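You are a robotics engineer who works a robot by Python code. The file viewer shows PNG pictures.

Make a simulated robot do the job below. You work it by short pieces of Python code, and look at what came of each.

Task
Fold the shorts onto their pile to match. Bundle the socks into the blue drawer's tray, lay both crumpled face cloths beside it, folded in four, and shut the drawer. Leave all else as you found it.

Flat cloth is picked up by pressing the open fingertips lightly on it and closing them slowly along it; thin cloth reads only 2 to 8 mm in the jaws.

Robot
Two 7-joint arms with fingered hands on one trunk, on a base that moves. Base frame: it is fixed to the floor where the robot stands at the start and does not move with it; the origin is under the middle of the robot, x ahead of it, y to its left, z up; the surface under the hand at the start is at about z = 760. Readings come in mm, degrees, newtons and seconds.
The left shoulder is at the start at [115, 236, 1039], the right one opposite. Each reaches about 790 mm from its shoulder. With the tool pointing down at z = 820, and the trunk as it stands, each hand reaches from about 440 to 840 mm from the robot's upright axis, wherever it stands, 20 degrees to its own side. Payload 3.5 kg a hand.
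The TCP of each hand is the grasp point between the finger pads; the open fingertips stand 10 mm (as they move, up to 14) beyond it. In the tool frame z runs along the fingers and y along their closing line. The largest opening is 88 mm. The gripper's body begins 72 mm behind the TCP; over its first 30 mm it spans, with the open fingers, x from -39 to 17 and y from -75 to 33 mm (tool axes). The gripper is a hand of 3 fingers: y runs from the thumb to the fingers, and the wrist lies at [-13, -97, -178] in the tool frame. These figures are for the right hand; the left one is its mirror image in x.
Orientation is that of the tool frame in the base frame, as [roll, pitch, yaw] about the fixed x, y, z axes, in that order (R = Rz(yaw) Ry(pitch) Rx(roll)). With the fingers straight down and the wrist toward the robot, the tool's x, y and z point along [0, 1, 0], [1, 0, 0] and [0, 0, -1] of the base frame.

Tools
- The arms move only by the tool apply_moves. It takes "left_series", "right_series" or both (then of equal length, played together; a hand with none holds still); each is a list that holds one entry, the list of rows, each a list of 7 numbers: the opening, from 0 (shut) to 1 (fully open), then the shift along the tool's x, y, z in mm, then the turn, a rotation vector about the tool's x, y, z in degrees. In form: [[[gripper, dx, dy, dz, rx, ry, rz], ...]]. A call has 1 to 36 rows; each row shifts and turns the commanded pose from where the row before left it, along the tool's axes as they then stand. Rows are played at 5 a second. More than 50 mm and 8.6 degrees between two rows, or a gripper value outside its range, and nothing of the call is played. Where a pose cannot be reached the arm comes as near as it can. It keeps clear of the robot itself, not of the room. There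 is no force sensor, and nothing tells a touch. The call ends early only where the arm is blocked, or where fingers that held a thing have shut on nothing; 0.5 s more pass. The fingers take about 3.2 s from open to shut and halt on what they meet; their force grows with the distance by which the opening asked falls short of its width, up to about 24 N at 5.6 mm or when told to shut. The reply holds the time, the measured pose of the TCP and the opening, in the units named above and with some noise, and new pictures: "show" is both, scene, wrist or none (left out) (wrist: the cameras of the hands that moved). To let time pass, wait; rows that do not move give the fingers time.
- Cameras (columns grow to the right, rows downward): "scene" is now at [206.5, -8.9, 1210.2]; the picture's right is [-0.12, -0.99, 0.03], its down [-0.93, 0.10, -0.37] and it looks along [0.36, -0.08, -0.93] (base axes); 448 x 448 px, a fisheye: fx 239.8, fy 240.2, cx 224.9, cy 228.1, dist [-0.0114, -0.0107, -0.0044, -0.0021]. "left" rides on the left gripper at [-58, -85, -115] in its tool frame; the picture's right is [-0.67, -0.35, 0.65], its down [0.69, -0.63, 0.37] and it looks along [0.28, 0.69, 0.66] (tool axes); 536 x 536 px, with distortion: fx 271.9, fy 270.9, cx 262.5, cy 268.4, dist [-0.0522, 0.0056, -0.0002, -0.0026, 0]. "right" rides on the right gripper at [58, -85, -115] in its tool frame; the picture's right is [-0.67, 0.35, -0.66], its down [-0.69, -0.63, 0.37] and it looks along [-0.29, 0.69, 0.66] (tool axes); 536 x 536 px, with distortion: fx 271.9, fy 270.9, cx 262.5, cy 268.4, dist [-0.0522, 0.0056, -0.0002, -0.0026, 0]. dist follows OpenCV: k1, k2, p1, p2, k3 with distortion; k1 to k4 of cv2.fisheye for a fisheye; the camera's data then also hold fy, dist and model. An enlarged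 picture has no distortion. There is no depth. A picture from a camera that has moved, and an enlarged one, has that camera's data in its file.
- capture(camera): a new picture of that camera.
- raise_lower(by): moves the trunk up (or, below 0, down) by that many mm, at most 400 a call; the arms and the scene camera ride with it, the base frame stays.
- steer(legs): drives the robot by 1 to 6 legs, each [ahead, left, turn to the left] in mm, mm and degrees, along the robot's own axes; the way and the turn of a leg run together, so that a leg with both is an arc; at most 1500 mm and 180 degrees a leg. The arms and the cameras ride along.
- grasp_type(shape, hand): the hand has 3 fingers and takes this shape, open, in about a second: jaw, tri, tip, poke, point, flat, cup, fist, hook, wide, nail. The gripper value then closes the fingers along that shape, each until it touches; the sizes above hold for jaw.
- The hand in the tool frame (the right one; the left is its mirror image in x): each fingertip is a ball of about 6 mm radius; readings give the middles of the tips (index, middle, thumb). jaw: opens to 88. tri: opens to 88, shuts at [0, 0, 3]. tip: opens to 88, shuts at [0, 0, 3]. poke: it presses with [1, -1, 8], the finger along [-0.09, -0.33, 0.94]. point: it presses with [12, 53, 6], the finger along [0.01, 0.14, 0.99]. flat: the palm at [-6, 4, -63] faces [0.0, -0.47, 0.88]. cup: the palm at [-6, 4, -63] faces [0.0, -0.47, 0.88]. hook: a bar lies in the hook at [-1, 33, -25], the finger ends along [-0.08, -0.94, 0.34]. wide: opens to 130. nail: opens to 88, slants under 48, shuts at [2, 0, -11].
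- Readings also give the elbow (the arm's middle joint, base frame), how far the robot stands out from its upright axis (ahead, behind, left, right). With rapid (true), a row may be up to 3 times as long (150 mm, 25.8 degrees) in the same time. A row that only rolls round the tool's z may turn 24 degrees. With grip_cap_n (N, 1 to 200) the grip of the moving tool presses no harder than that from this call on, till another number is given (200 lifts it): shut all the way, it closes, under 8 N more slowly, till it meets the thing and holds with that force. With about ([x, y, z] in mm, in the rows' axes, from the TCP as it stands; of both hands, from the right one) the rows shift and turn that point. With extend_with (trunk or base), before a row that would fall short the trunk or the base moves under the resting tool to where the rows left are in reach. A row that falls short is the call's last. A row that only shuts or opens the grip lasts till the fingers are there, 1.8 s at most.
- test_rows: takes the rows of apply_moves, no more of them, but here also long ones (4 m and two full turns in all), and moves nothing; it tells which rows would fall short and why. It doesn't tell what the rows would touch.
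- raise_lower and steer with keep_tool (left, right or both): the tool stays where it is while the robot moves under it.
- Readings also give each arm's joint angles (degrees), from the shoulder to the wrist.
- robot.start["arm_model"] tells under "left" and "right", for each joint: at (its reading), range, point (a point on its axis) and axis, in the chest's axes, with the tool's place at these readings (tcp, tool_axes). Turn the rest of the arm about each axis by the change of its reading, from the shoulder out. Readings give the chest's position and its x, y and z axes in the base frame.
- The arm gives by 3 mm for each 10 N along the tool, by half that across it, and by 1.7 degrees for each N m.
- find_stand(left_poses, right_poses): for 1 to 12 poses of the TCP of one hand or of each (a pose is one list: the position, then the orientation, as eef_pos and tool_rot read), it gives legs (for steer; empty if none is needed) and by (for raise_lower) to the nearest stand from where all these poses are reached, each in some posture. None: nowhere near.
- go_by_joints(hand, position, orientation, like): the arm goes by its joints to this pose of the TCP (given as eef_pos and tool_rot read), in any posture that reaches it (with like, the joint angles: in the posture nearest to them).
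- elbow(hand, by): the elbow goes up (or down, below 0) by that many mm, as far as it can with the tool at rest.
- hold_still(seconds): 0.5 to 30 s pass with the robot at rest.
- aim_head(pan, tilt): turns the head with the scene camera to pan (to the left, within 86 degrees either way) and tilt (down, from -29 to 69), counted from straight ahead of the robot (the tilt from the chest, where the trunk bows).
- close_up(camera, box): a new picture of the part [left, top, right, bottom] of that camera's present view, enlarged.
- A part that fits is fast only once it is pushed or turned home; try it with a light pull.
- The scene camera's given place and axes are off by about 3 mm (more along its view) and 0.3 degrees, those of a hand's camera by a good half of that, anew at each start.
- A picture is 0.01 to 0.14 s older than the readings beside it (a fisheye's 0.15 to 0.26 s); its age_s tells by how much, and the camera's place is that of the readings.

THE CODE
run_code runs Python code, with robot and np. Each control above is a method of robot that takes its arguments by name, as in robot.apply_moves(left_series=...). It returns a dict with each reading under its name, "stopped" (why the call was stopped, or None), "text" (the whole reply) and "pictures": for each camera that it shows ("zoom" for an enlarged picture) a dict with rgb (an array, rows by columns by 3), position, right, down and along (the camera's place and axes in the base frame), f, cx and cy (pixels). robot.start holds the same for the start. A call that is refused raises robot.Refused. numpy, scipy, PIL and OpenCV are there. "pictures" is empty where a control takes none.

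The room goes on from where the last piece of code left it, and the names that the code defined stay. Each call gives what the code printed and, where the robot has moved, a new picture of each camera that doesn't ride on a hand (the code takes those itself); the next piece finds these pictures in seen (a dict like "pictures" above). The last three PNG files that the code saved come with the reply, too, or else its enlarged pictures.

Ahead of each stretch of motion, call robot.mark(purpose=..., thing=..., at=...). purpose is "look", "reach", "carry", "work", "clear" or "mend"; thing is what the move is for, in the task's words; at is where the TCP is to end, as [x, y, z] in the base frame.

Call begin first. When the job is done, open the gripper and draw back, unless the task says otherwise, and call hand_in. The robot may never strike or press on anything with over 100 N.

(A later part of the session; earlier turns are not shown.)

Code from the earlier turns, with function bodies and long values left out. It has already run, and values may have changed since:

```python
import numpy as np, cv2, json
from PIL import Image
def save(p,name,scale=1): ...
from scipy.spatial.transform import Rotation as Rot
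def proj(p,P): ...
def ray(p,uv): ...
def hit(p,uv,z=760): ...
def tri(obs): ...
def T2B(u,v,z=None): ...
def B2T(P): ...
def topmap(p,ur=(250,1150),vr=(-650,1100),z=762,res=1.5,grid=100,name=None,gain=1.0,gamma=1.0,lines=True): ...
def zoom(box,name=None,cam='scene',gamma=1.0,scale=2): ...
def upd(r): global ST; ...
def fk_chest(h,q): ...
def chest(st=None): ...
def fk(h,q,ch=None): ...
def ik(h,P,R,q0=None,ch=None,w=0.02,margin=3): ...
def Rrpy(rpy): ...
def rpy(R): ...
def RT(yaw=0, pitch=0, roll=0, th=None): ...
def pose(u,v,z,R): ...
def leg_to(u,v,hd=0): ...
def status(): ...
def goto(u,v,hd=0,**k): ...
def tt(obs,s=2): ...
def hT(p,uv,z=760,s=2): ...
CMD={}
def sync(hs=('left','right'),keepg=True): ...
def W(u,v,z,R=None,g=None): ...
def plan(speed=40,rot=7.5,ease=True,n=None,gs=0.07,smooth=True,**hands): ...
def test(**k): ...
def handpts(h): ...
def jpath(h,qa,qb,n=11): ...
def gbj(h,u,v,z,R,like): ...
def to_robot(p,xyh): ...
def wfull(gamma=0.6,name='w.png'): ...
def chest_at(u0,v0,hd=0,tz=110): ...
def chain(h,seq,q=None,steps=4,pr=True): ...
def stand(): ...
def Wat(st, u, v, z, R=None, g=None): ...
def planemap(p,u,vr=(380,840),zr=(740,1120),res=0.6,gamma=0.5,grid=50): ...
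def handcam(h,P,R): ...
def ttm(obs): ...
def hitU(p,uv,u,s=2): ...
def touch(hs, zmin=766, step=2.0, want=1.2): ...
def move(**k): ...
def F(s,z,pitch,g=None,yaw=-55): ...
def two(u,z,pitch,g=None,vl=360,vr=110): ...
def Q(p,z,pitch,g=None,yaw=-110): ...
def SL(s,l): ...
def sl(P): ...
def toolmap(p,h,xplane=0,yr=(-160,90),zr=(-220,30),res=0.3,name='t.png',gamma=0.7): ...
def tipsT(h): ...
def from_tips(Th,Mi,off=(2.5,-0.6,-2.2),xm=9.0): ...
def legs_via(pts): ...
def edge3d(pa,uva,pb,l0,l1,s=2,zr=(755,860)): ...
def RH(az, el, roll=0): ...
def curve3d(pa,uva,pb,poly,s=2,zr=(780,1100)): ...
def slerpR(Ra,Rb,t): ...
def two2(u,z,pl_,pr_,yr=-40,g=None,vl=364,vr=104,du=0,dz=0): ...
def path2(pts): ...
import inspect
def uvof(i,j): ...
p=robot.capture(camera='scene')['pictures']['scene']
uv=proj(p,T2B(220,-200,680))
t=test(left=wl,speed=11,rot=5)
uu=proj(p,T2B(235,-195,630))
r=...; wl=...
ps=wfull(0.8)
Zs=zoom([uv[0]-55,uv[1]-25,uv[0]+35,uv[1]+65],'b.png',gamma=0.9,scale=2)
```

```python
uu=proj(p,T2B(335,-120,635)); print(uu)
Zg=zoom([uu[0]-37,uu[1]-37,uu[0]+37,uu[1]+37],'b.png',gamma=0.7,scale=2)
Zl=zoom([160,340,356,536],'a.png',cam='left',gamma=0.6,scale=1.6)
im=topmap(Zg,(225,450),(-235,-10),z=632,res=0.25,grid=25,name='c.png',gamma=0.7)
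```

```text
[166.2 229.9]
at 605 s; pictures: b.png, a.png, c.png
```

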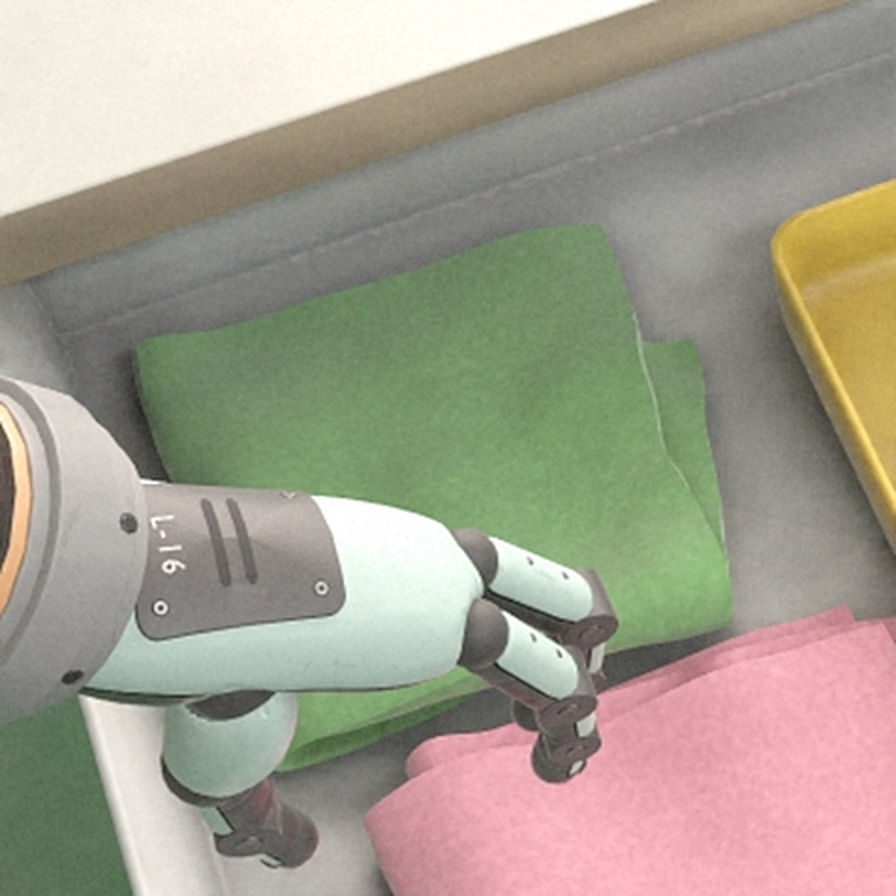

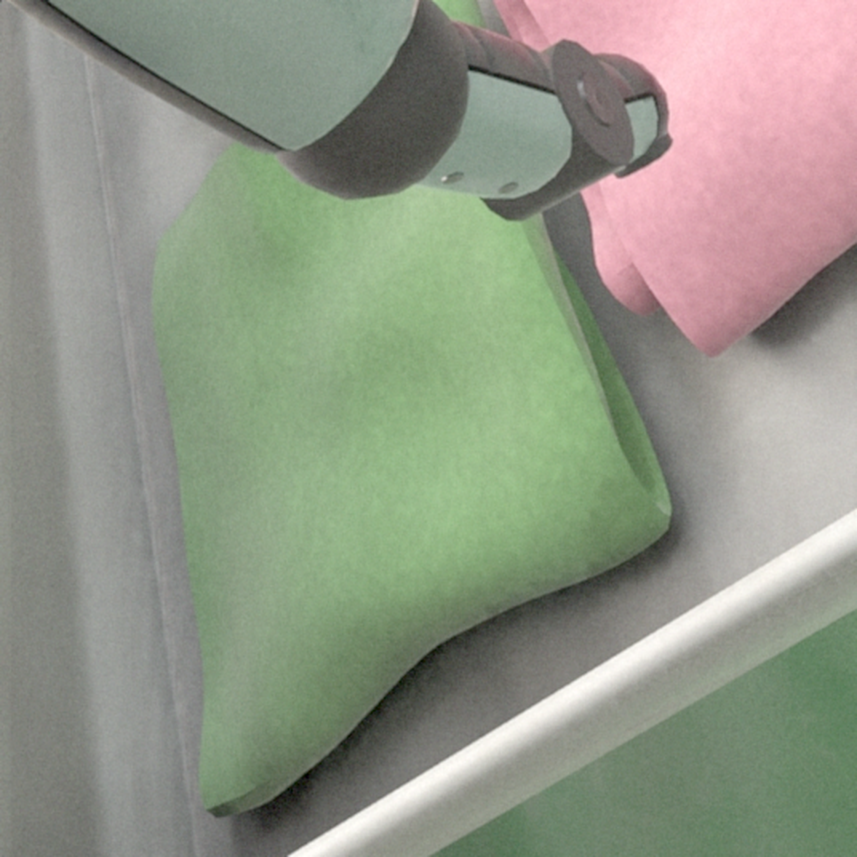

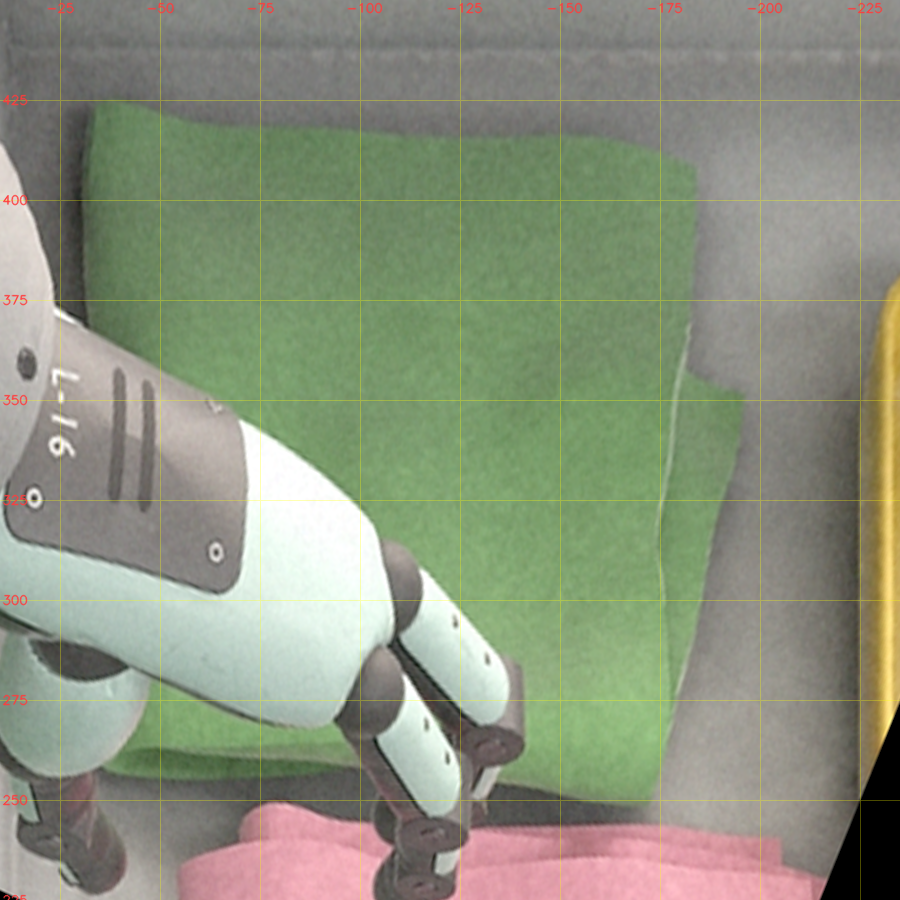

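```python
import linecache
fn=inspect.getsourcefile(zoom) or zoom.__code__.co_filename; print(fn, from_tips.__code__.co_filename)
pre=fn.rstrip('>').rstrip('0123456789')
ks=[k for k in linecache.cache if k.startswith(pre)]; print(len(ks),ks[:3],ks[-3:])
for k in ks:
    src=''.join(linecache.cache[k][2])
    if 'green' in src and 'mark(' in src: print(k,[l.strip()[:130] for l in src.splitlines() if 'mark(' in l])
```

```text
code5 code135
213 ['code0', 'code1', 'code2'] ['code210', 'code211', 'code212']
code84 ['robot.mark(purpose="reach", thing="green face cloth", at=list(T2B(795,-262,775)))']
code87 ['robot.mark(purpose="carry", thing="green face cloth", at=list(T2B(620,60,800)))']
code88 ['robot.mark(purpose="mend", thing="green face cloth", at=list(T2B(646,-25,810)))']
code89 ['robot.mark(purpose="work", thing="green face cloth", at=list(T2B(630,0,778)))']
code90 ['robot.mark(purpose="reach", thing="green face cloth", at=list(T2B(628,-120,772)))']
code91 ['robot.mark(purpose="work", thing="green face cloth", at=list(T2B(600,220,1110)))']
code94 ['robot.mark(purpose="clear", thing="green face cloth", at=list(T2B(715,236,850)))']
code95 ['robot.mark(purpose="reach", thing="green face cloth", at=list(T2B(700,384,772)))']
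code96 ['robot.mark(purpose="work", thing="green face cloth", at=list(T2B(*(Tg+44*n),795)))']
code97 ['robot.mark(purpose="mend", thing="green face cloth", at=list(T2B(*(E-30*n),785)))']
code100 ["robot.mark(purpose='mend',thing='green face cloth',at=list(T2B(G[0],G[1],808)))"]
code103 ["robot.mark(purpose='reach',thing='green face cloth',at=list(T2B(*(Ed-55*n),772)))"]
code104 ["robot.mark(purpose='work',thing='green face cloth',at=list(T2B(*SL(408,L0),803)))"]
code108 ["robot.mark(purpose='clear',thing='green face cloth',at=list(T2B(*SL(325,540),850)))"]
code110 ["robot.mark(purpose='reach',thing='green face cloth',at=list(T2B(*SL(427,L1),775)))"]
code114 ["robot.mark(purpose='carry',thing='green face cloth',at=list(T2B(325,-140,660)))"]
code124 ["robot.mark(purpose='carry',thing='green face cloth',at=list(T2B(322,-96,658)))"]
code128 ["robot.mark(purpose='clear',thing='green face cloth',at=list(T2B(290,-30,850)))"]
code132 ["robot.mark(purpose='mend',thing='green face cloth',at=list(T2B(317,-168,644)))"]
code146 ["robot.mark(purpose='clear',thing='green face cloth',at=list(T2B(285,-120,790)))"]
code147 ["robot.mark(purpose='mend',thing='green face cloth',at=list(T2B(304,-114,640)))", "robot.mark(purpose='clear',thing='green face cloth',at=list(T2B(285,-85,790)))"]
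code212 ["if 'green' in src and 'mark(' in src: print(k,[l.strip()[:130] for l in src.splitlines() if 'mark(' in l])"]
at 605 s; pictures: none, as the robot has not moved
```

View t.png

```text
The path t.png is not an absolute path, it should start with `/`. Maybe you meant /t.png?
```

```python
import os; print(os.getcwd())
for a_,b_ in (('t.png','a.png'),('z4.png','b.png'),('w0.png','c.png')): Image.open(a_).save(b_)
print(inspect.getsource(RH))
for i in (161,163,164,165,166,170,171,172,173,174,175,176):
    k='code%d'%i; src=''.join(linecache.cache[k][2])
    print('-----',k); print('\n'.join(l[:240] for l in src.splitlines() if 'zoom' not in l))
```

```text
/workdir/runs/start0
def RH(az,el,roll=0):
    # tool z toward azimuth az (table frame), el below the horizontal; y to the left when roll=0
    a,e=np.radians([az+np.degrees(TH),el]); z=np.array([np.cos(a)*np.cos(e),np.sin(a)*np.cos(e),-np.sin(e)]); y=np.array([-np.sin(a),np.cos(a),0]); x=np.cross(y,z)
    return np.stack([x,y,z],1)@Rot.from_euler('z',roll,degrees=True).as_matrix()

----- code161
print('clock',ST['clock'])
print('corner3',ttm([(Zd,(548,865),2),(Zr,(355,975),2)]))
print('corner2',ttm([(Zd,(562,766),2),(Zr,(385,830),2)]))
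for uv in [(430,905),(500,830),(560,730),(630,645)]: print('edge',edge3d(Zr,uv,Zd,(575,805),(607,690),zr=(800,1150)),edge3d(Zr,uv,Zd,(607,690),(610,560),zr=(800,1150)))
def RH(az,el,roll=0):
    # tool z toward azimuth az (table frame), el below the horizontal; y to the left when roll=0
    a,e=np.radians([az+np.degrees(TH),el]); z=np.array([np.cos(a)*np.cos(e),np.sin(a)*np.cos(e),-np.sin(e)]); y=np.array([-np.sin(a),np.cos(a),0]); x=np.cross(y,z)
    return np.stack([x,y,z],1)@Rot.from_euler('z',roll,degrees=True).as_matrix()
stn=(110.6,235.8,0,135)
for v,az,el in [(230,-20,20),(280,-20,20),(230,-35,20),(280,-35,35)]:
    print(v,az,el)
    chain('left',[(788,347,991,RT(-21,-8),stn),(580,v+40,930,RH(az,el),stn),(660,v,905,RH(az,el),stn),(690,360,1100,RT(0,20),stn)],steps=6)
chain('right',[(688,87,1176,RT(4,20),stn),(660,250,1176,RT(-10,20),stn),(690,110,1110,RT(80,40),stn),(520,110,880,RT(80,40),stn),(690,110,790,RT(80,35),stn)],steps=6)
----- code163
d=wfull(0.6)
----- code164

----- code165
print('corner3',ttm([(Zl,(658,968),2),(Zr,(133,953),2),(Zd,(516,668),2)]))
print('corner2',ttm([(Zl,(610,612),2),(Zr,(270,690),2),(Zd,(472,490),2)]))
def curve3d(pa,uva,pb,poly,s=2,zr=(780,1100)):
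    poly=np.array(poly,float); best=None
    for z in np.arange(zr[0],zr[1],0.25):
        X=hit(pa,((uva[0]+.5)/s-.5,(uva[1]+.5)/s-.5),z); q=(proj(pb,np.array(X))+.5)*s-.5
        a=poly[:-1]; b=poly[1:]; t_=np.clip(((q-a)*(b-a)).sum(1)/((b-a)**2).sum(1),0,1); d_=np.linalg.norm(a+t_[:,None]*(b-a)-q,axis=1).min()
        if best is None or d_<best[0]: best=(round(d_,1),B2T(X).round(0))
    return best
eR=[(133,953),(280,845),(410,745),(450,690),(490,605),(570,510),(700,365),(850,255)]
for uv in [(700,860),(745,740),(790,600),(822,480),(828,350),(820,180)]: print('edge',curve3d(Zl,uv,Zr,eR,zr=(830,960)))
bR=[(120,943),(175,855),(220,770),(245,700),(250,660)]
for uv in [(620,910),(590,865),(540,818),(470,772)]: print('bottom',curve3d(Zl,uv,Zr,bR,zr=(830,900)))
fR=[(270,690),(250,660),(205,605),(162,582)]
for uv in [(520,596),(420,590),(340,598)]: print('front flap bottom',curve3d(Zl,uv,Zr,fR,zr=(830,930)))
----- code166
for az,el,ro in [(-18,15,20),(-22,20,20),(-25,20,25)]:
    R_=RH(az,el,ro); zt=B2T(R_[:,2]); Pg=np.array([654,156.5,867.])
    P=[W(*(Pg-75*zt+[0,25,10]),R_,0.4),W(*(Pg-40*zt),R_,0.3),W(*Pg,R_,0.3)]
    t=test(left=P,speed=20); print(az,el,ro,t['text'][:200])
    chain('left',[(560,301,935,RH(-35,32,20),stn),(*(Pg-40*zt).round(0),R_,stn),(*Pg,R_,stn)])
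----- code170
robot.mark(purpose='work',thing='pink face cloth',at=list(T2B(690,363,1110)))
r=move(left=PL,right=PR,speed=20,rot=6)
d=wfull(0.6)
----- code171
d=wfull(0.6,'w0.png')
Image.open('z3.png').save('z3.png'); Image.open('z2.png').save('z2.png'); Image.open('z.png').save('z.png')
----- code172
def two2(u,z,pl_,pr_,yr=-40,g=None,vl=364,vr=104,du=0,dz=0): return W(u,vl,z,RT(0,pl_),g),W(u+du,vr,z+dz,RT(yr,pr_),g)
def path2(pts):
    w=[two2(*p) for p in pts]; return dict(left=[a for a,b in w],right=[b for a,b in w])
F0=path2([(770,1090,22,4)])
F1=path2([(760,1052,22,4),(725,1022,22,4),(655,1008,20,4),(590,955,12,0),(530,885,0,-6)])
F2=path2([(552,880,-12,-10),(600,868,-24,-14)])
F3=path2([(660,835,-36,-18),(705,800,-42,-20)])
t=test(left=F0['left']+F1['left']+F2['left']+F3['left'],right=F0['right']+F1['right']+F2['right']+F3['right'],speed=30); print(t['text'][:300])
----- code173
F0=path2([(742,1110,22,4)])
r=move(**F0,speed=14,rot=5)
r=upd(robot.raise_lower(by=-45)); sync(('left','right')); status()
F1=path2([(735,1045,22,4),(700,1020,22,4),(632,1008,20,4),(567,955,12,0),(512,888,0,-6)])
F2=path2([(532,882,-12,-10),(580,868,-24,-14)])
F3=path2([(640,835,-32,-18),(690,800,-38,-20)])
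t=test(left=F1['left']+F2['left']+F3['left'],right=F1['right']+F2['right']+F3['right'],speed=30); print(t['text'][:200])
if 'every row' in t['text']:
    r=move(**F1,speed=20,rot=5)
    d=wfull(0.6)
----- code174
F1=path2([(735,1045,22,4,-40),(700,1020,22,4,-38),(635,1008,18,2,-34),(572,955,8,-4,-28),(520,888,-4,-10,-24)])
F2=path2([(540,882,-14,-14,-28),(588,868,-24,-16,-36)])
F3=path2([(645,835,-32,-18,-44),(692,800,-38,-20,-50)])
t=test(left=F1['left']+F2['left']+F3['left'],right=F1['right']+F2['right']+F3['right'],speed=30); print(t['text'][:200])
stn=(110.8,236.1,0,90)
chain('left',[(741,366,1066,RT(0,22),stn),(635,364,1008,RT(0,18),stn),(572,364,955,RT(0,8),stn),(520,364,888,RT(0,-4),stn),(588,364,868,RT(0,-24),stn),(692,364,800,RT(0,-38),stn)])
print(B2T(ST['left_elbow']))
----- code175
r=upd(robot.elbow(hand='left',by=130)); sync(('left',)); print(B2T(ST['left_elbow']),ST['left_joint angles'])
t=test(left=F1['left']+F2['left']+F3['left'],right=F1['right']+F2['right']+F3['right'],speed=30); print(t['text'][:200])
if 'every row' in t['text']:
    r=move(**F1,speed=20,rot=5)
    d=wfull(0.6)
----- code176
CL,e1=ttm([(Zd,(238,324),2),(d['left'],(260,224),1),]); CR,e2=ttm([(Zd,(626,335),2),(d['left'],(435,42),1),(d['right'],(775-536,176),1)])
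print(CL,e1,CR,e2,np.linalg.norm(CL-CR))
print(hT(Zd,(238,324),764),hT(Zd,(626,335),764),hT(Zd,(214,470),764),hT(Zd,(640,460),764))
at 605 s; pictures: a.png, b.png, c.png
```

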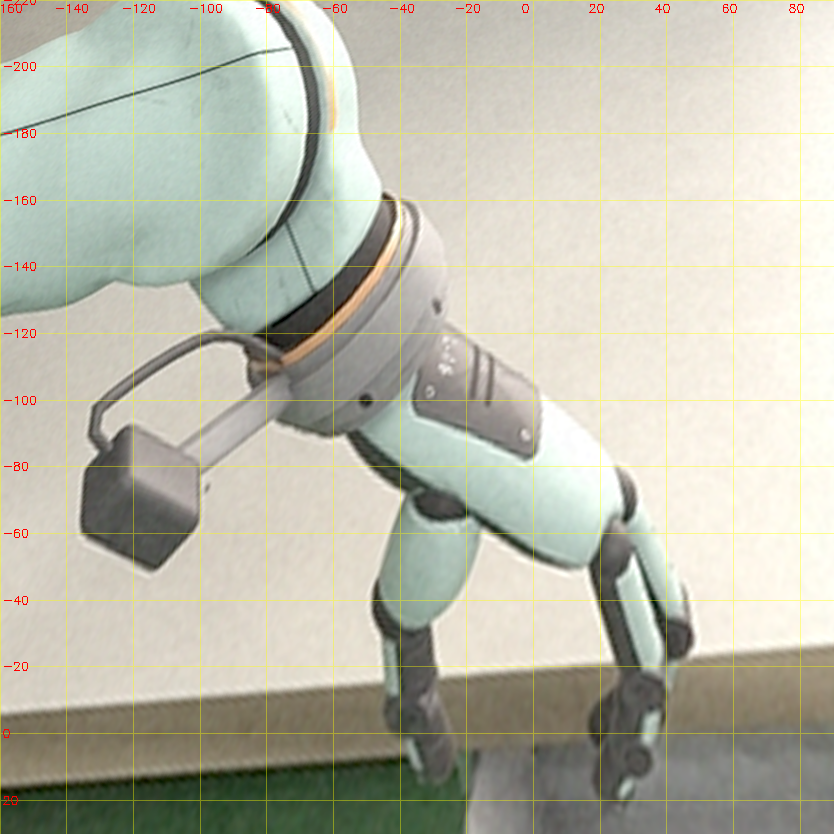

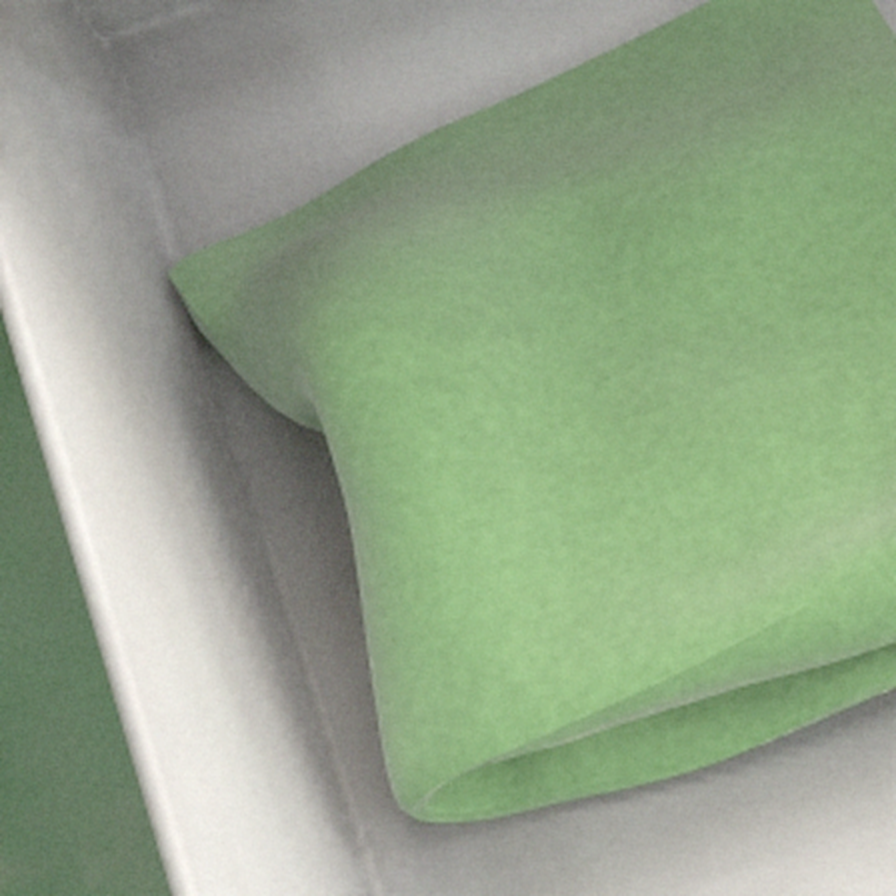

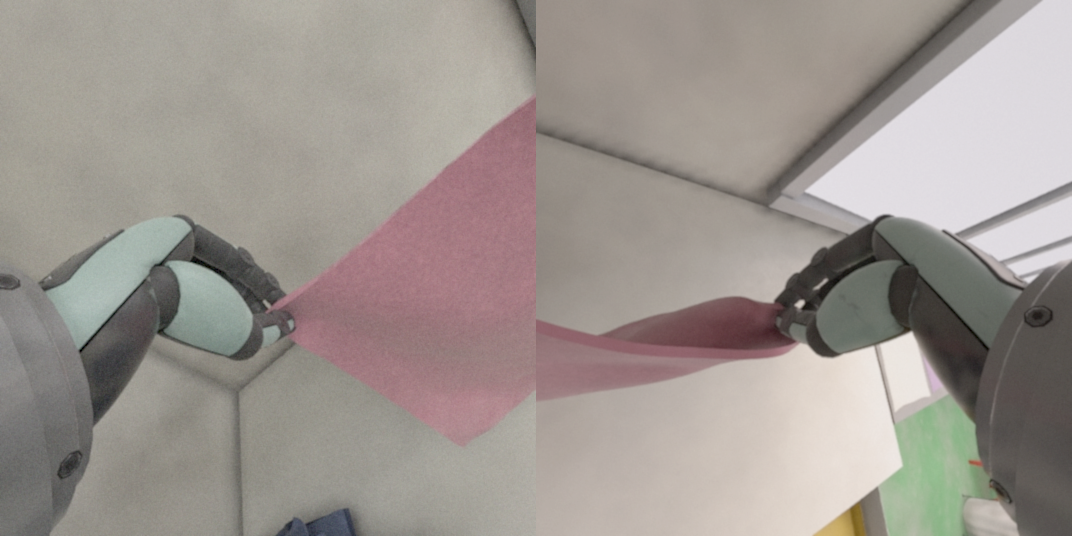

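```python
st=stand(); print(st)
for tr in (40,0,-30):
    S=(st[0],st[1],st[2],tr); print('trunk',tr)
    chain('right',[(-17,-502,999+tr-90,RT(-25,15),S),(150,-370,800,RT(10,0),S),(320,-205,700,RT(-20,0),S),(345,-192,632,RT(-25,2),S),(290,-200,760,RT(-20,8),S),(200,-300,1060,RT(-20,20),S)],steps=5)
    chain('left',[(158,-86,775,RT(-90,0),S),(110,30,860,RT(-80,0),S),(150,-135,645,RT(-90,0),S),(318,-120,645,RT(-90,0),S)],steps=5)
```

```text
(np.float64(-289.0308978937838), np.float64(-55.860809721245005), np.float64(-25.2))
trunk 40
r (-17, -502, 949) (np.float64(-289.0308978937838), np.float64(-55.860809721245005), np.float64(-25.2), 40) e 5 [-63. 111.  72. 141.  60. -63. 100.] elb [-392. -580. 1179.] wr [-145. -459. 1098.]
r (150, -370, 800) (np.float64(-289.0308978937838), np.float64(-55.860809721245005), np.float64(-25.2), 40) e 93 [-63. 144.  58. 117.  48. -21.  78.] elb [-226. -562. 1186.] wr [ -23. -450. 1016.]
r (320, -205, 700) (np.float64(-289.0308978937838), np.float64(-55.860809721245005), np.float64(-25.2), 40) e 341 [-63. 144.  62. 122.  37. -28. 120.] elb [-226. -561. 1187.] wr [ -31. -421. 1028.]
r (345, -192, 632) (np.float64(-289.0308978937838), np.float64(-55.860809721245005), np.float64(-25.2), 40) e 403 [-63. 144.  58. 122.  31. -28. 127.] elb [-226. -562. 1186.] wr [ -39. -428. 1014.]
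r (290, -200, 760) (np.float64(-289.0308978937838), np.float64(-55.860809721245005), np.float64(-25.2), 40) e 380 [-63. 144.  65. 124.  35. -32. 122.] elb [-225. -560. 1189.] wr [ -33. -405. 1041.]
r (200, -300, 1060) (np.float64(-289.0308978937838), np.float64(-55.860809721245005), np.float64(-25.2), 40) e 242 [-57. 144.  90. 121.  69. -61. 106.] elb [-227. -549. 1217.] wr [ -17. -355. 1185.]
l (158, -86, 775) (np.float64(-289.0308978937838), np.float64(-55.860809721245005), np.float64(-25.2), 40) e 0 [ 36.  63. -36. 124.  87. -67.   9.] elb [107. 291. 946.] wr [171.  11. 953.]
l (110, 30, 860) (np.float64(-289.0308978937838), np.float64(-55.860809721245005), np.float64(-25.2), 40) e 6 [-63. 108.  55. 141.  95. -31.   4.] elb [  35.  372. 1168.] wr [ 112.  128. 1037.]
l (150, -135, 645) (np.float64(-289.0308978937838), np.float64(-55.860809721245005), np.float64(-25.2), 40) e 155 [-63. 144.  38. 124. -37.  -9. 126.] elb [ 141.  225. 1179.] wr [150.  60. 944.]
l (318, -120, 645) (np.float64(-289.0308978937838), np.float64(-55.860809721245005), np.float64(-25.2), 40) e 178 [-63. 144.  38. 108. -82.  -5. 169.] elb [ 141.  225. 1179.] wr [227.  71. 952.]
trunk 0
r (-17, -502, 909) (np.float64(-289.0308978937838), np.float64(-55.860809721245005), np.float64(-25.2), 0) e 17 [-63. 108.  77. 141.  66. -62.  95.] elb [-388. -586. 1131.] wr [-134. -470. 1063.]
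r (150, -370, 800) (np.float64(-289.0308978937838), np.float64(-55.860809721245005), np.float64(-25.2), 0) e 54 [-63. 144.  67. 117.  64. -29.  68.] elb [-205. -569. 1133.] wr [   6. -436.  991.]
r (320, -205, 700) (np.float64(-289.0308978937838), np.float64(-55.860809721245005), np.float64(-25.2), 0) e 304 [-63. 144.  67. 122.  42. -31. 116.] elb [-205. -569. 1133.] wr [  -9. -417.  989.]
r (345, -192, 632) (np.float64(-289.0308978937838), np.float64(-55.860809721245005), np.float64(-25.2), 0) e 363 [-63. 144.  63. 122.  35. -30. 125.] elb [-206. -570. 1132.] wr [ -16. -425.  972.]
r (290, -200, 760) (np.float64(-289.0308978937838), np.float64(-55.860809721245005), np.float64(-25.2), 0) e 341 [-63. 144.  71. 124.  40. -36. 118.] elb [-204. -568. 1135.] wr [ -12. -399. 1005.]
r (200, -300, 1060) (np.float64(-289.0308978937838), np.float64(-55.860809721245005), np.float64(-25.2), 0) e 213 [-46. 144.  90. 120.  79. -66. 105.] elb [-214. -546. 1192.] wr [  -9. -345. 1180.]
l (158, -86, 775) (np.float64(-289.0308978937838), np.float64(-55.860809721245005), np.float64(-25.2), 0) e 0 [ 40.  69. -32. 131.  92. -70.  16.] elb [129. 294. 931.] wr [171.  11. 953.]
l (110, 30, 860) (np.float64(-289.0308978937838), np.float64(-55.860809721245005), np.float64(-25.2), 0) e 19 [-63. 101.  69. 141. 117. -43.  -4.] elb [  25.  381. 1121.] wr [ 132.  128. 1037.]
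l (150, -135, 645) (np.float64(-289.0308978937838), np.float64(-55.860809721245005), np.float64(-25.2), 0) e 104 [-63. 144.  43. 124. -15.  -8. 105.] elb [ 160.  214. 1124.] wr [159.  36. 899.]
l (318, -120, 645) (np.float64(-289.0308978937838), np.float64(-55.860809721245005), np.float64(-25.2), 0) e 125 [-63. 144.  43. 107. -83.  -2. 169.] elb [ 160.  214. 1125.] wr [245.  48. 906.]
trunk -30
r (-17, -502, 879) (np.float64(-289.0308978937838), np.float64(-55.860809721245005), np.float64(-25.2), -30) e 25 [-63. 106.  82. 141.  71. -62.  91.] elb [-386. -589. 1095.] wr [-127. -479. 1037.]
r (150, -370, 800) (np.float64(-289.0308978937838), np.float64(-55.860809721245005), np.float64(-25.2), -30) e 31 [-63. 144.  75. 117.  74. -38.  64.] elb [-190. -574. 1094.] wr [  27. -423.  981.]
r (320, -205, 700) (np.float64(-289.0308978937838), np.float64(-55.860809721245005), np.float64(-25.2), -30) e 279 [-63. 144.  72. 121.  45. -33. 113.] elb [-190. -575. 1092.] wr [   8. -413.  961.]
r (345, -192, 632) (np.float64(-289.0308978937838), np.float64(-55.860809721245005), np.float64(-25.2), -30) e 335 [-63. 144.  67. 121.  38. -32. 122.] elb [-191. -576. 1090.] wr [   0. -422.  941.]
r (290, -200, 760) (np.float64(-289.0308978937838), np.float64(-55.860809721245005), np.float64(-25.2), -30) e 315 [-63. 144.  76. 124.  44. -39. 116.] elb [-190. -574. 1094.] wr [   3. -394.  980.]
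r (200, -300, 1060) (np.float64(-289.0308978937838), np.float64(-55.860809721245005), np.float64(-25.2), -30) e 194 [-38. 144.  90. 119.  86. -69. 103.] elb [-207. -543. 1171.] wr [  -5. -340. 1177.]
l (158, -86, 775) (np.float64(-289.0308978937838), np.float64(-55.860809721245005), np.float64(-25.2), -30) e 0 [ 45.  74. -29. 136.  97. -71.  20.] elb [145. 296. 923.] wr [171.  11. 953.]
l (110, 30, 860) (np.float64(-289.0308978937838), np.float64(-55.860809721245005), np.float64(-25.2), -30) e 25 [-63.  97.  80. 141. 129. -52.  -4.] elb [  21.  384. 1089.] wr [ 142.  128. 1040.]
l (150, -135, 645) (np.float64(-289.0308978937838), np.float64(-55.860809721245005), np.float64(-25.2), -30) e 68 [-63. 144.  48. 124.   9. -10.  82.] elb [ 174.  206. 1083.] wr [164.  16. 867.]
l (318, -120, 645) (np.float64(-289.0308978937838), np.float64(-55.860809721245005), np.float64(-25.2), -30) e 86 [-63. 144.  47. 101.  -5.   9.  86.] elb [ 174.  206. 1083.] wr [277.  35. 876.]
at 605 s; pictures: none, as the robot has not moved
```

```python
wr=[W(150,-370,830,RT(10,0),0.3),W(320,-205,700,RT(-20,0),0.3),W(345,-192,632,RT(-25,2),0.3)]
t=test(right=wr,speed=45)
def pose6(u,v,z,R): return list(T2B(u,v,z))+list(Rot.from_matrix(R).as_euler('xyz',degrees=True))
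r=robot.find_stand(right_poses=[pose6(345,-192,632,RT(-25,2)),pose6(150,-370,830,RT(10,0))],left_poses=[pose6(150,-135,645,RT(-90,0)),pose6(318,-120,645,RT(-90,0))]); print(r['text'])
for tr in (50,20,-15):
    S=(round(st[0]),round(st[1]),-25,tr); print('trunk',tr)
    chain('right',[(150,-370,830,RT(10,0),S),(320,-205,700,RT(-20,0),S),(345,-192,632,RT(-25,2),S),(290,-200,760,RT(-20,8),S),(230,-280,1060,RT(-20,20),S)],steps=5,q=[50,40,-50,110,80,-80,80])
```

```text
16 rows: right hand would fall short: row 13, 14, 15, 16 (row 13: the arm is stretched; short by 12.0 mm and 1.0 degrees; the last pose is in reach with the trunk moved by -200.0 mm; with extend_with the robot looks for a place from which the rows are in reach)
right fingertips at the last pose, as now bent (base frame): [[407.0, -37.0, 629.0], [407.0, -51.0, 629.0], [377.0, -41.0, 630.0]]
legs: [[0.0, 0.0, 15.0]]
by: -200.0
trunk 50
r (150, -370, 830) (-289, -56, -25, 50) e 0 [ 59.  49. -47. 110.  72. -80.  53.] elb [-181. -555.  970.] wr [  57. -399. 1008.]
r (320, -205, 700) (-289, -56, -25, 50) e 0 [ 80. -11. -60.  24.  40. -60.  76.] elb [ -32. -274.  970.] wr [ 225. -184.  878.]
r (345, -192, 632) (-289, -56, -25, 50) e 44 [ 79. -16. -91.  11.  51. -41.  89.] elb [ -46. -243.  954.] wr [ 198. -180.  817.]
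r (290, -200, 760) (-289, -56, -25, 50) e 52 [ 93. -20. -90.   7.  73. -61.  78.] elb [ -30. -215. 1009.] wr [ 235. -144.  922.]
r (230, -280, 1060) (-289, -56, -25, 50) e 137 [ 126.   -8.    8.    5.   21. -105.   65.] elb [ -20. -246. 1206.] wr [ 256. -197. 1265.]
trunk 20
r (150, -370, 830) (-289, -56, -25, 20) e 0 [ 63.  51. -44. 114.  77. -86.  58.] elb [-169. -567.  949.] wr [  57. -399. 1008.]
r (320, -205, 700) (-289, -56, -25, 20) e 0 [ 80.  -2. -60.  45.  43. -75.  85.] elb [ -23. -322.  927.] wr [ 225. -184.  878.]
r (345, -192, 632) (-289, -56, -25, 20) e 23 [ 85. -17. -91.  11.  58. -47.  87.] elb [ -29. -241.  935.] wr [ 221. -171.  810.]
r (290, -200, 760) (-289, -56, -25, 20) e 66 [101. -20. -90.   7.  81. -68.  77.] elb [ -15. -212.  995.] wr [ 253. -136.  926.]
r (230, -280, 1060) (-289, -56, -25, 20) e 137 [ 132.   -6.    9.    5.   25. -110.   66.] elb [ -17. -248. 1193.] wr [ 254. -198. 1273.]
trunk -15
r (150, -370, 830) (-289, -56, -25, -15) e 0 [ 69.  54. -42. 119.  84. -92.  63.] elb [-153. -579.  929.] wr [  57. -399. 1008.]
r (320, -205, 700) (-289, -56, -25, -15) e 0 [ 83.   3. -60.  58.  49. -86.  91.] elb [  -8. -352.  894.] wr [ 225. -184.  878.]
r (345, -192, 632) (-289, -56, -25, -15) e 1 [ 91. -17. -78.  11.  54. -56.  84.] elb [ -10. -238.  914.] wr [ 245. -160.  806.]
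r (290, -200, 760) (-289, -56, -25, -15) e 0 [ 92.  15. -73.  80.  58. -96. 113.] elb [   1. -401.  942.] wr [ 172. -171.  923.]
r (230, -280, 1060) (-289, -56, -25, -15) e 0 [ 114.   40.  -56.  106.   92. -123.  119.] elb [ -35. -486. 1104.] wr [  83. -240. 1194.]
at 605 s; pictures: scene
```

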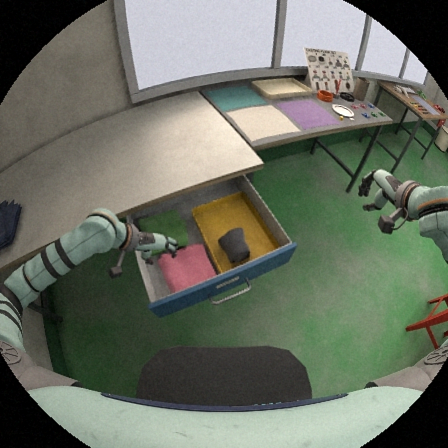

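```python
robot.mark(purpose='mend',thing='green face cloth',at=list(T2B(345,-192,632)))
gl,gr=CMD['left'][2],CMD['right'][2]
legs=legs_via([(-282,-70,-10)]); print(legs)
r=upd(robot.steer(legs=legs)); print(r['stopped'])
if not r['stopped']:
    r=upd(robot.raise_lower(by=-70,keep_tool='left')); print(r['stopped'])
sync(('left','right')); CMD['left'][2],CMD['right'][2]=gl,gr
status()
wr=[W(190,-340,810,RT(10,0),0.3),W(320,-205,700,RT(-20,0),0.3),W(345,-192,632,RT(-25,2),0.3)]
t=test(right=wr,speed=45)
t=test(left=[W(150,-135,720,RT(-90,0),.8),W(150,-135,645,RT(-90,0)),W(318,-120,645,RT(-90,0))],speed=45)
p=robot.capture(camera='scene')['pictures']['scene']
uv=proj(p,T2B(270,-170,640)); print(uv)
Zs=zoom([uv[0]-60,uv[1]-55,uv[0]+60,uv[1]+65],'b.png',gamma=0.75,scale=2)
im=topmap(Zs,(225,450),(-260,-10),z=628,res=0.28,grid=25,name='c.png',gamma=0.7)
ps=wfull(0.7)
```

```text
[[11.009307536617241, -11.384768305875724, 15.200000000000003]]
None
None
t 607.6 stop None base uv [-279.4  -71.5] hd -9.5 chest z 1060.5 [-143.0, 311.0]
  left [157.1  19.3 775.6] [180.0, 0.2, 38.2] gap 47.9 q [38.2, 65.8, -33.9, 128.8, 89.7, -69.4, 13.3]
  right [ 111.3 -428.9  885.5] [170.1, 0.1, 103.1] gap 17.5 q [20.0, 73.8, 0.6, 144.3, 74.0, -97.3, 86.8]
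12 rows: every row is in reach
right fingertips at the last pose, as now bent (base frame): [[406.0, -38.0, 627.0], [406.0, -52.0, 627.0], [376.0, -42.0, 628.0]]
13 rows: every row is in reach
left fingertips at the last pose, as now bent (base frame): [[347.0, -17.0, 640.0], [360.0, -11.0, 641.0], [328.0, 41.0, 641.0]]
[227.1 211.6]
at 608 s; pictures: scene, b.png, c.png, w.png
```

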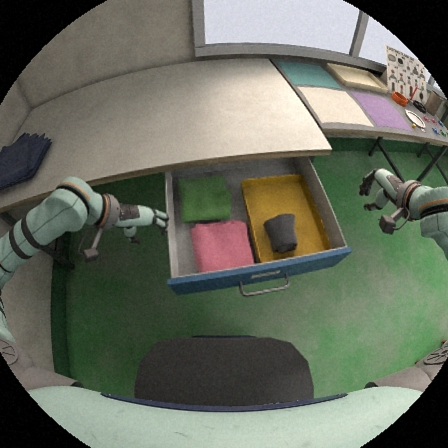

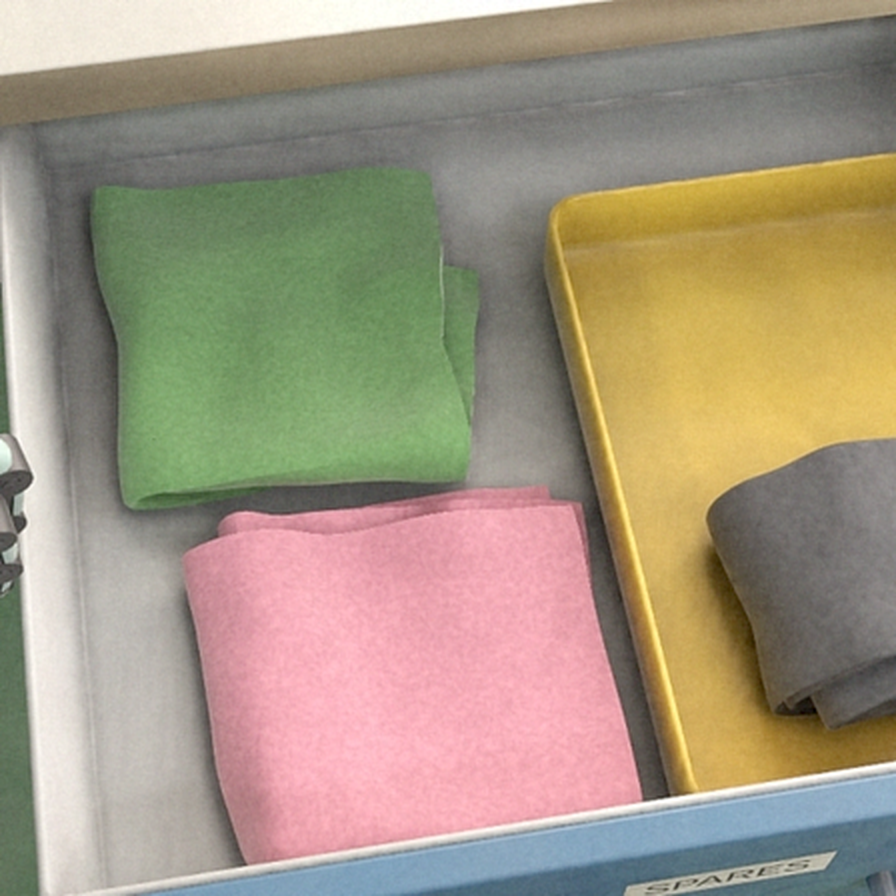

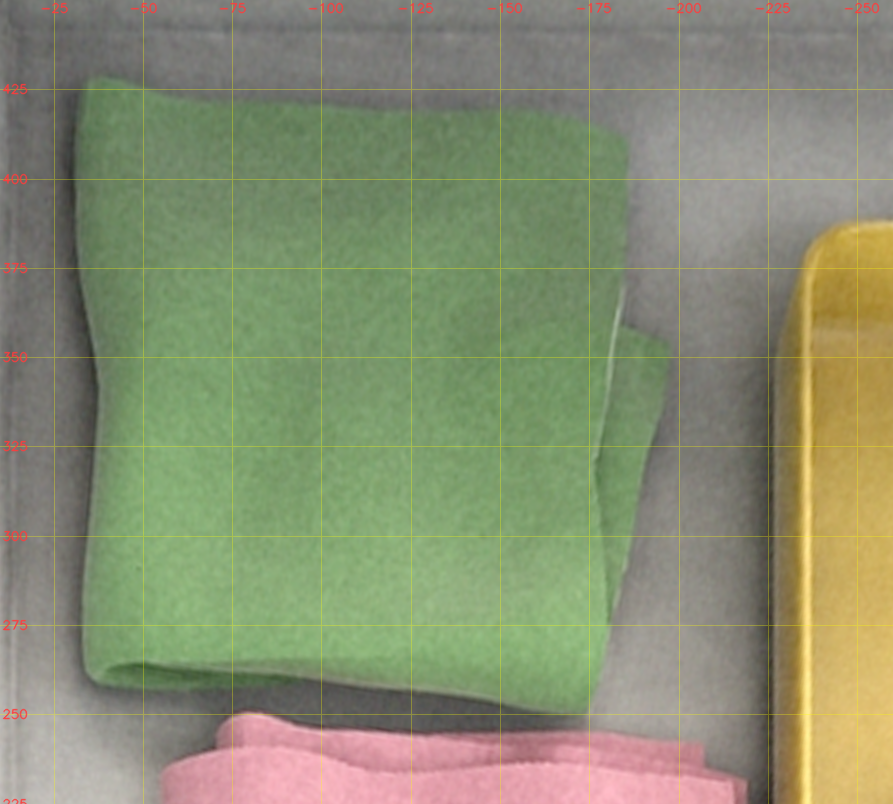

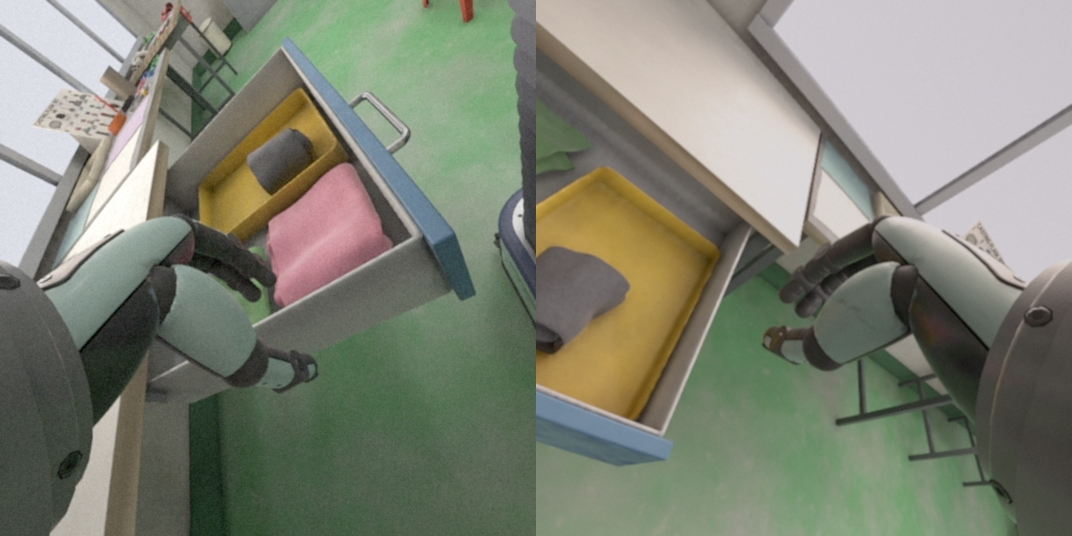

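```python
robot.mark(purpose='mend',thing='green face cloth',at=list(T2B(345,-192,632)))
r=move(right=[W(215,-325,790,RT(8,0),0.3)],speed=30)
pr=robot.capture(camera='right')['pictures']['right']
q=proj(pr,T2B(335,-185,635)); print(q)
Zr=zoom([q[0]-65,q[1]-65,q[0]+65,q[1]+65],'a.png',cam='right',gamma=0.6,scale=1.7)
```

```text
right at [ 215.3 -324.1  789.1] err [ 0.3  0.9 -0.9] 0.5 gap 24.4 tips [[4.7, 18.9, 3.6], [-8.9, 18.7, 4.0], [-0.1, -19.4, 2.9]] elbow [ -84.2 -538.4  894. ] t 609.6
[142.9 195. ]
at 610 s; pictures: scene, a.png
```

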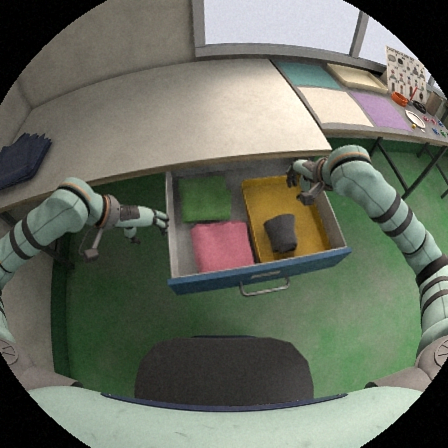

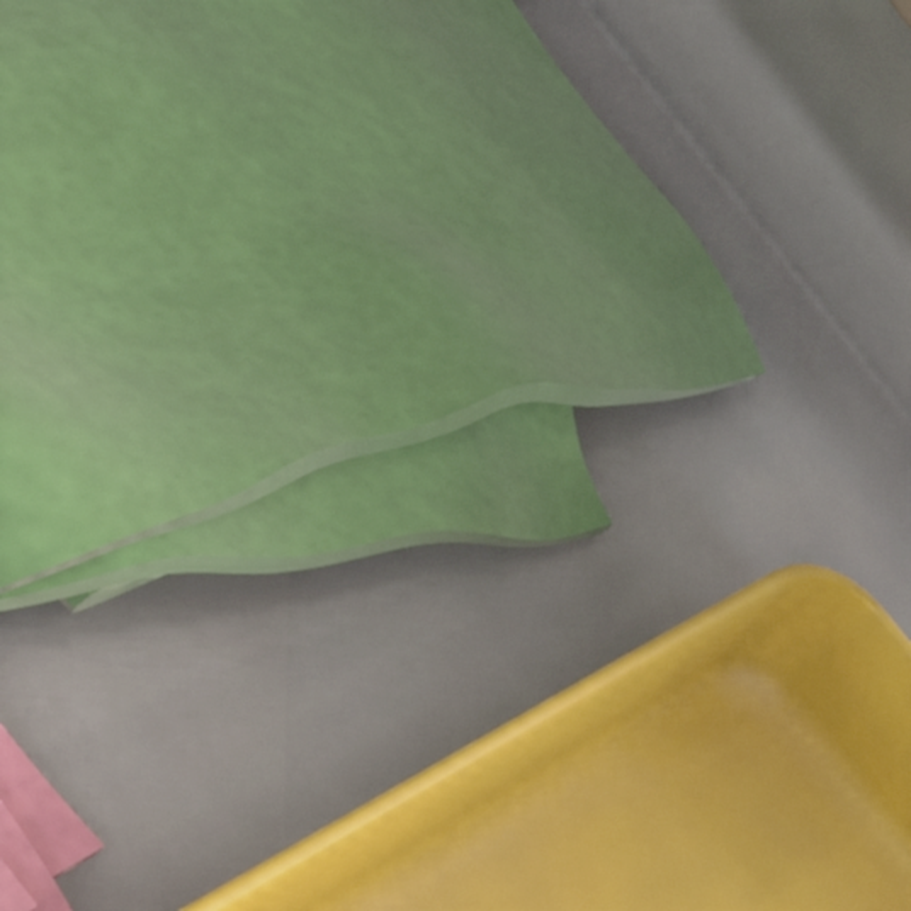

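```python
print('I corner',ttm([(Zr,(610,524),1.7),(Zs,(478,271),2)]),hT(Zr,(610,524),626,1.7))
print('T corner',ttm([(Zr,(762,375),1.7),(Zs,(431,177),2)]),hT(Zr,(762,375),626,1.7))
print('lower tube end',hT(Zr,(75,610),623,1.7))
def curve3(pa,uva,sa,pb,poly,sb,zr=(618,670)):
    poly=np.array(poly,float); best=None
    for z in np.arange(zr[0],zr[1],0.25):
        X=hit(pa,((uva[0]+.5)/sa-.5,(uva[1]+.5)/sa-.5),z); q=(proj(pb,np.array(X))+.5)*sb-.5
        a=poly[:-1]; b=poly[1:]; t_=np.clip(((q-a)*(b-a)).sum(1)/((b-a)**2).sum(1),0,1); d_=np.linalg.norm(a+t_[:,None]*(b-a)-q,axis=1).min()
        if best is None or d_<best[0]: best=(round(d_,1),B2T(X).round(0))
    return best
Th=[(431,177),(441,245),(443,300),(444,345),(458,385),(468,420),(470,470)]
Ih=[(478,271),(479,300),(475,330),(475,380),(473,420),(470,470)]
for q in [(200,512),(330,450),(440,420),(540,385),(620,393),(700,385)]: print('T hem',curve3(Zr,q,1.7,Zs,Th,2))
for q in [(180,565),(300,560),(440,532),(530,540)]: print('I hem',curve3(Zr,q,1.7,Zs,Ih,2))
for z in (626,632): print('I far edge',hT(Zr,(585,470),z,1.7),hT(Zr,(573,407),z,1.7))
print('tray corner',hT(Zr,(810,567),665,1.7),hT(Zr,(600,660),665,1.7))
```

```text
I corner (array([ 360.4, -199.7,  620.7]), [1.5, 1.5]) [ 357.9 -201.2  626. ]
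T corner (array([ 412.6, -187.4,  626. ]), [1.8, 1.8]) [ 415.1 -187.6  626. ]
lower tube end [ 269.5 -177.4  623. ]
T hem (np.float64(0.1), array([ 285., -178.,  641.]))
T hem (np.float64(0.1), array([ 311., -176.,  640.]))
T hem (np.float64(0.0), array([ 330., -178.,  642.]))
T hem (np.float64(0.0), array([ 348., -181.,  647.]))
T hem (np.float64(0.0), array([ 371., -184.,  636.]))
T hem (np.float64(0.1), array([ 396., -186.,  629.]))
I hem (np.float64(0.1), array([ 279., -183.,  638.]))
I hem (np.float64(0.1), array([ 299., -187.,  632.]))
I hem (np.float64(0.1), array([ 323., -192.,  632.]))
I hem (np.float64(0.0), array([ 343., -197.,  623.]))
I far edge [ 361.6 -190.4  626. ] [ 369.2 -179.   626. ]
I far edge [ 356.4 -192.3  632. ] [ 363.9 -181.1  632. ]
tray corner [ 353.7 -233.4  665. ] [ 306.2 -229.8  665. ]
at 610 s; pictures: none, as the robot has not moved
```

```python
A=[W(295,-228,725,RT(-10,5,4),0.37),W(326,-199,667,RT(-23,6,8),0.39)]
B=[W(341,-197,643,RT(-24,4,8),0.39),W(346.7,-192.7,631,RT(-24,0,8),0.39)]
C=[W(339.5,-189.5,631,RT(-24,-2,8),0.19),W(332.5,-186.4,631.5,RT(-24,-6,8),0.0)]
t=test(right=A+B+C,speed=25)
if 'every row' in t['text']: r=move(right=A,speed=20,rot=5)
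print(tipsT('right'))
Zr=zoom([60,130,400,470],'a.png',cam='right',gamma=0.6,scale=1.7)
im=topmap(Zr,(280,420),(-240,-120),z=626,res=0.17,grid=20,name='c.png',gamma=0.6)
Zs2=zoom([uv[0]-50,uv[1]-75,uv[0]+50,uv[1]+25],'b.png',gamma=0.75,scale=2)
```

```text
18 rows: every row is in reach
right fingertips at the last pose, as now bent (base frame): [[396.0, -37.0, 625.0], [396.0, -51.0, 623.0], [358.0, -42.0, 629.0]]
right at [ 325.5 -197.2  665.8] err [-0.5  1.8 -1.2] 0.5 gap 34.6 tips [[4.9, 23.7, 2.9], [-9.4, 22.6, 2.7], [0.3, -24.6, 2.3]] elbow [ -19.6 -369.2  835. ] t 612.5
[[ 349.5 -201.5  665.9]
 [ 343.2 -214.2  664. ]
 [ 303.4 -187.2  661.2]]
at 613 s; pictures: scene, a.png, c.png, b.png
```

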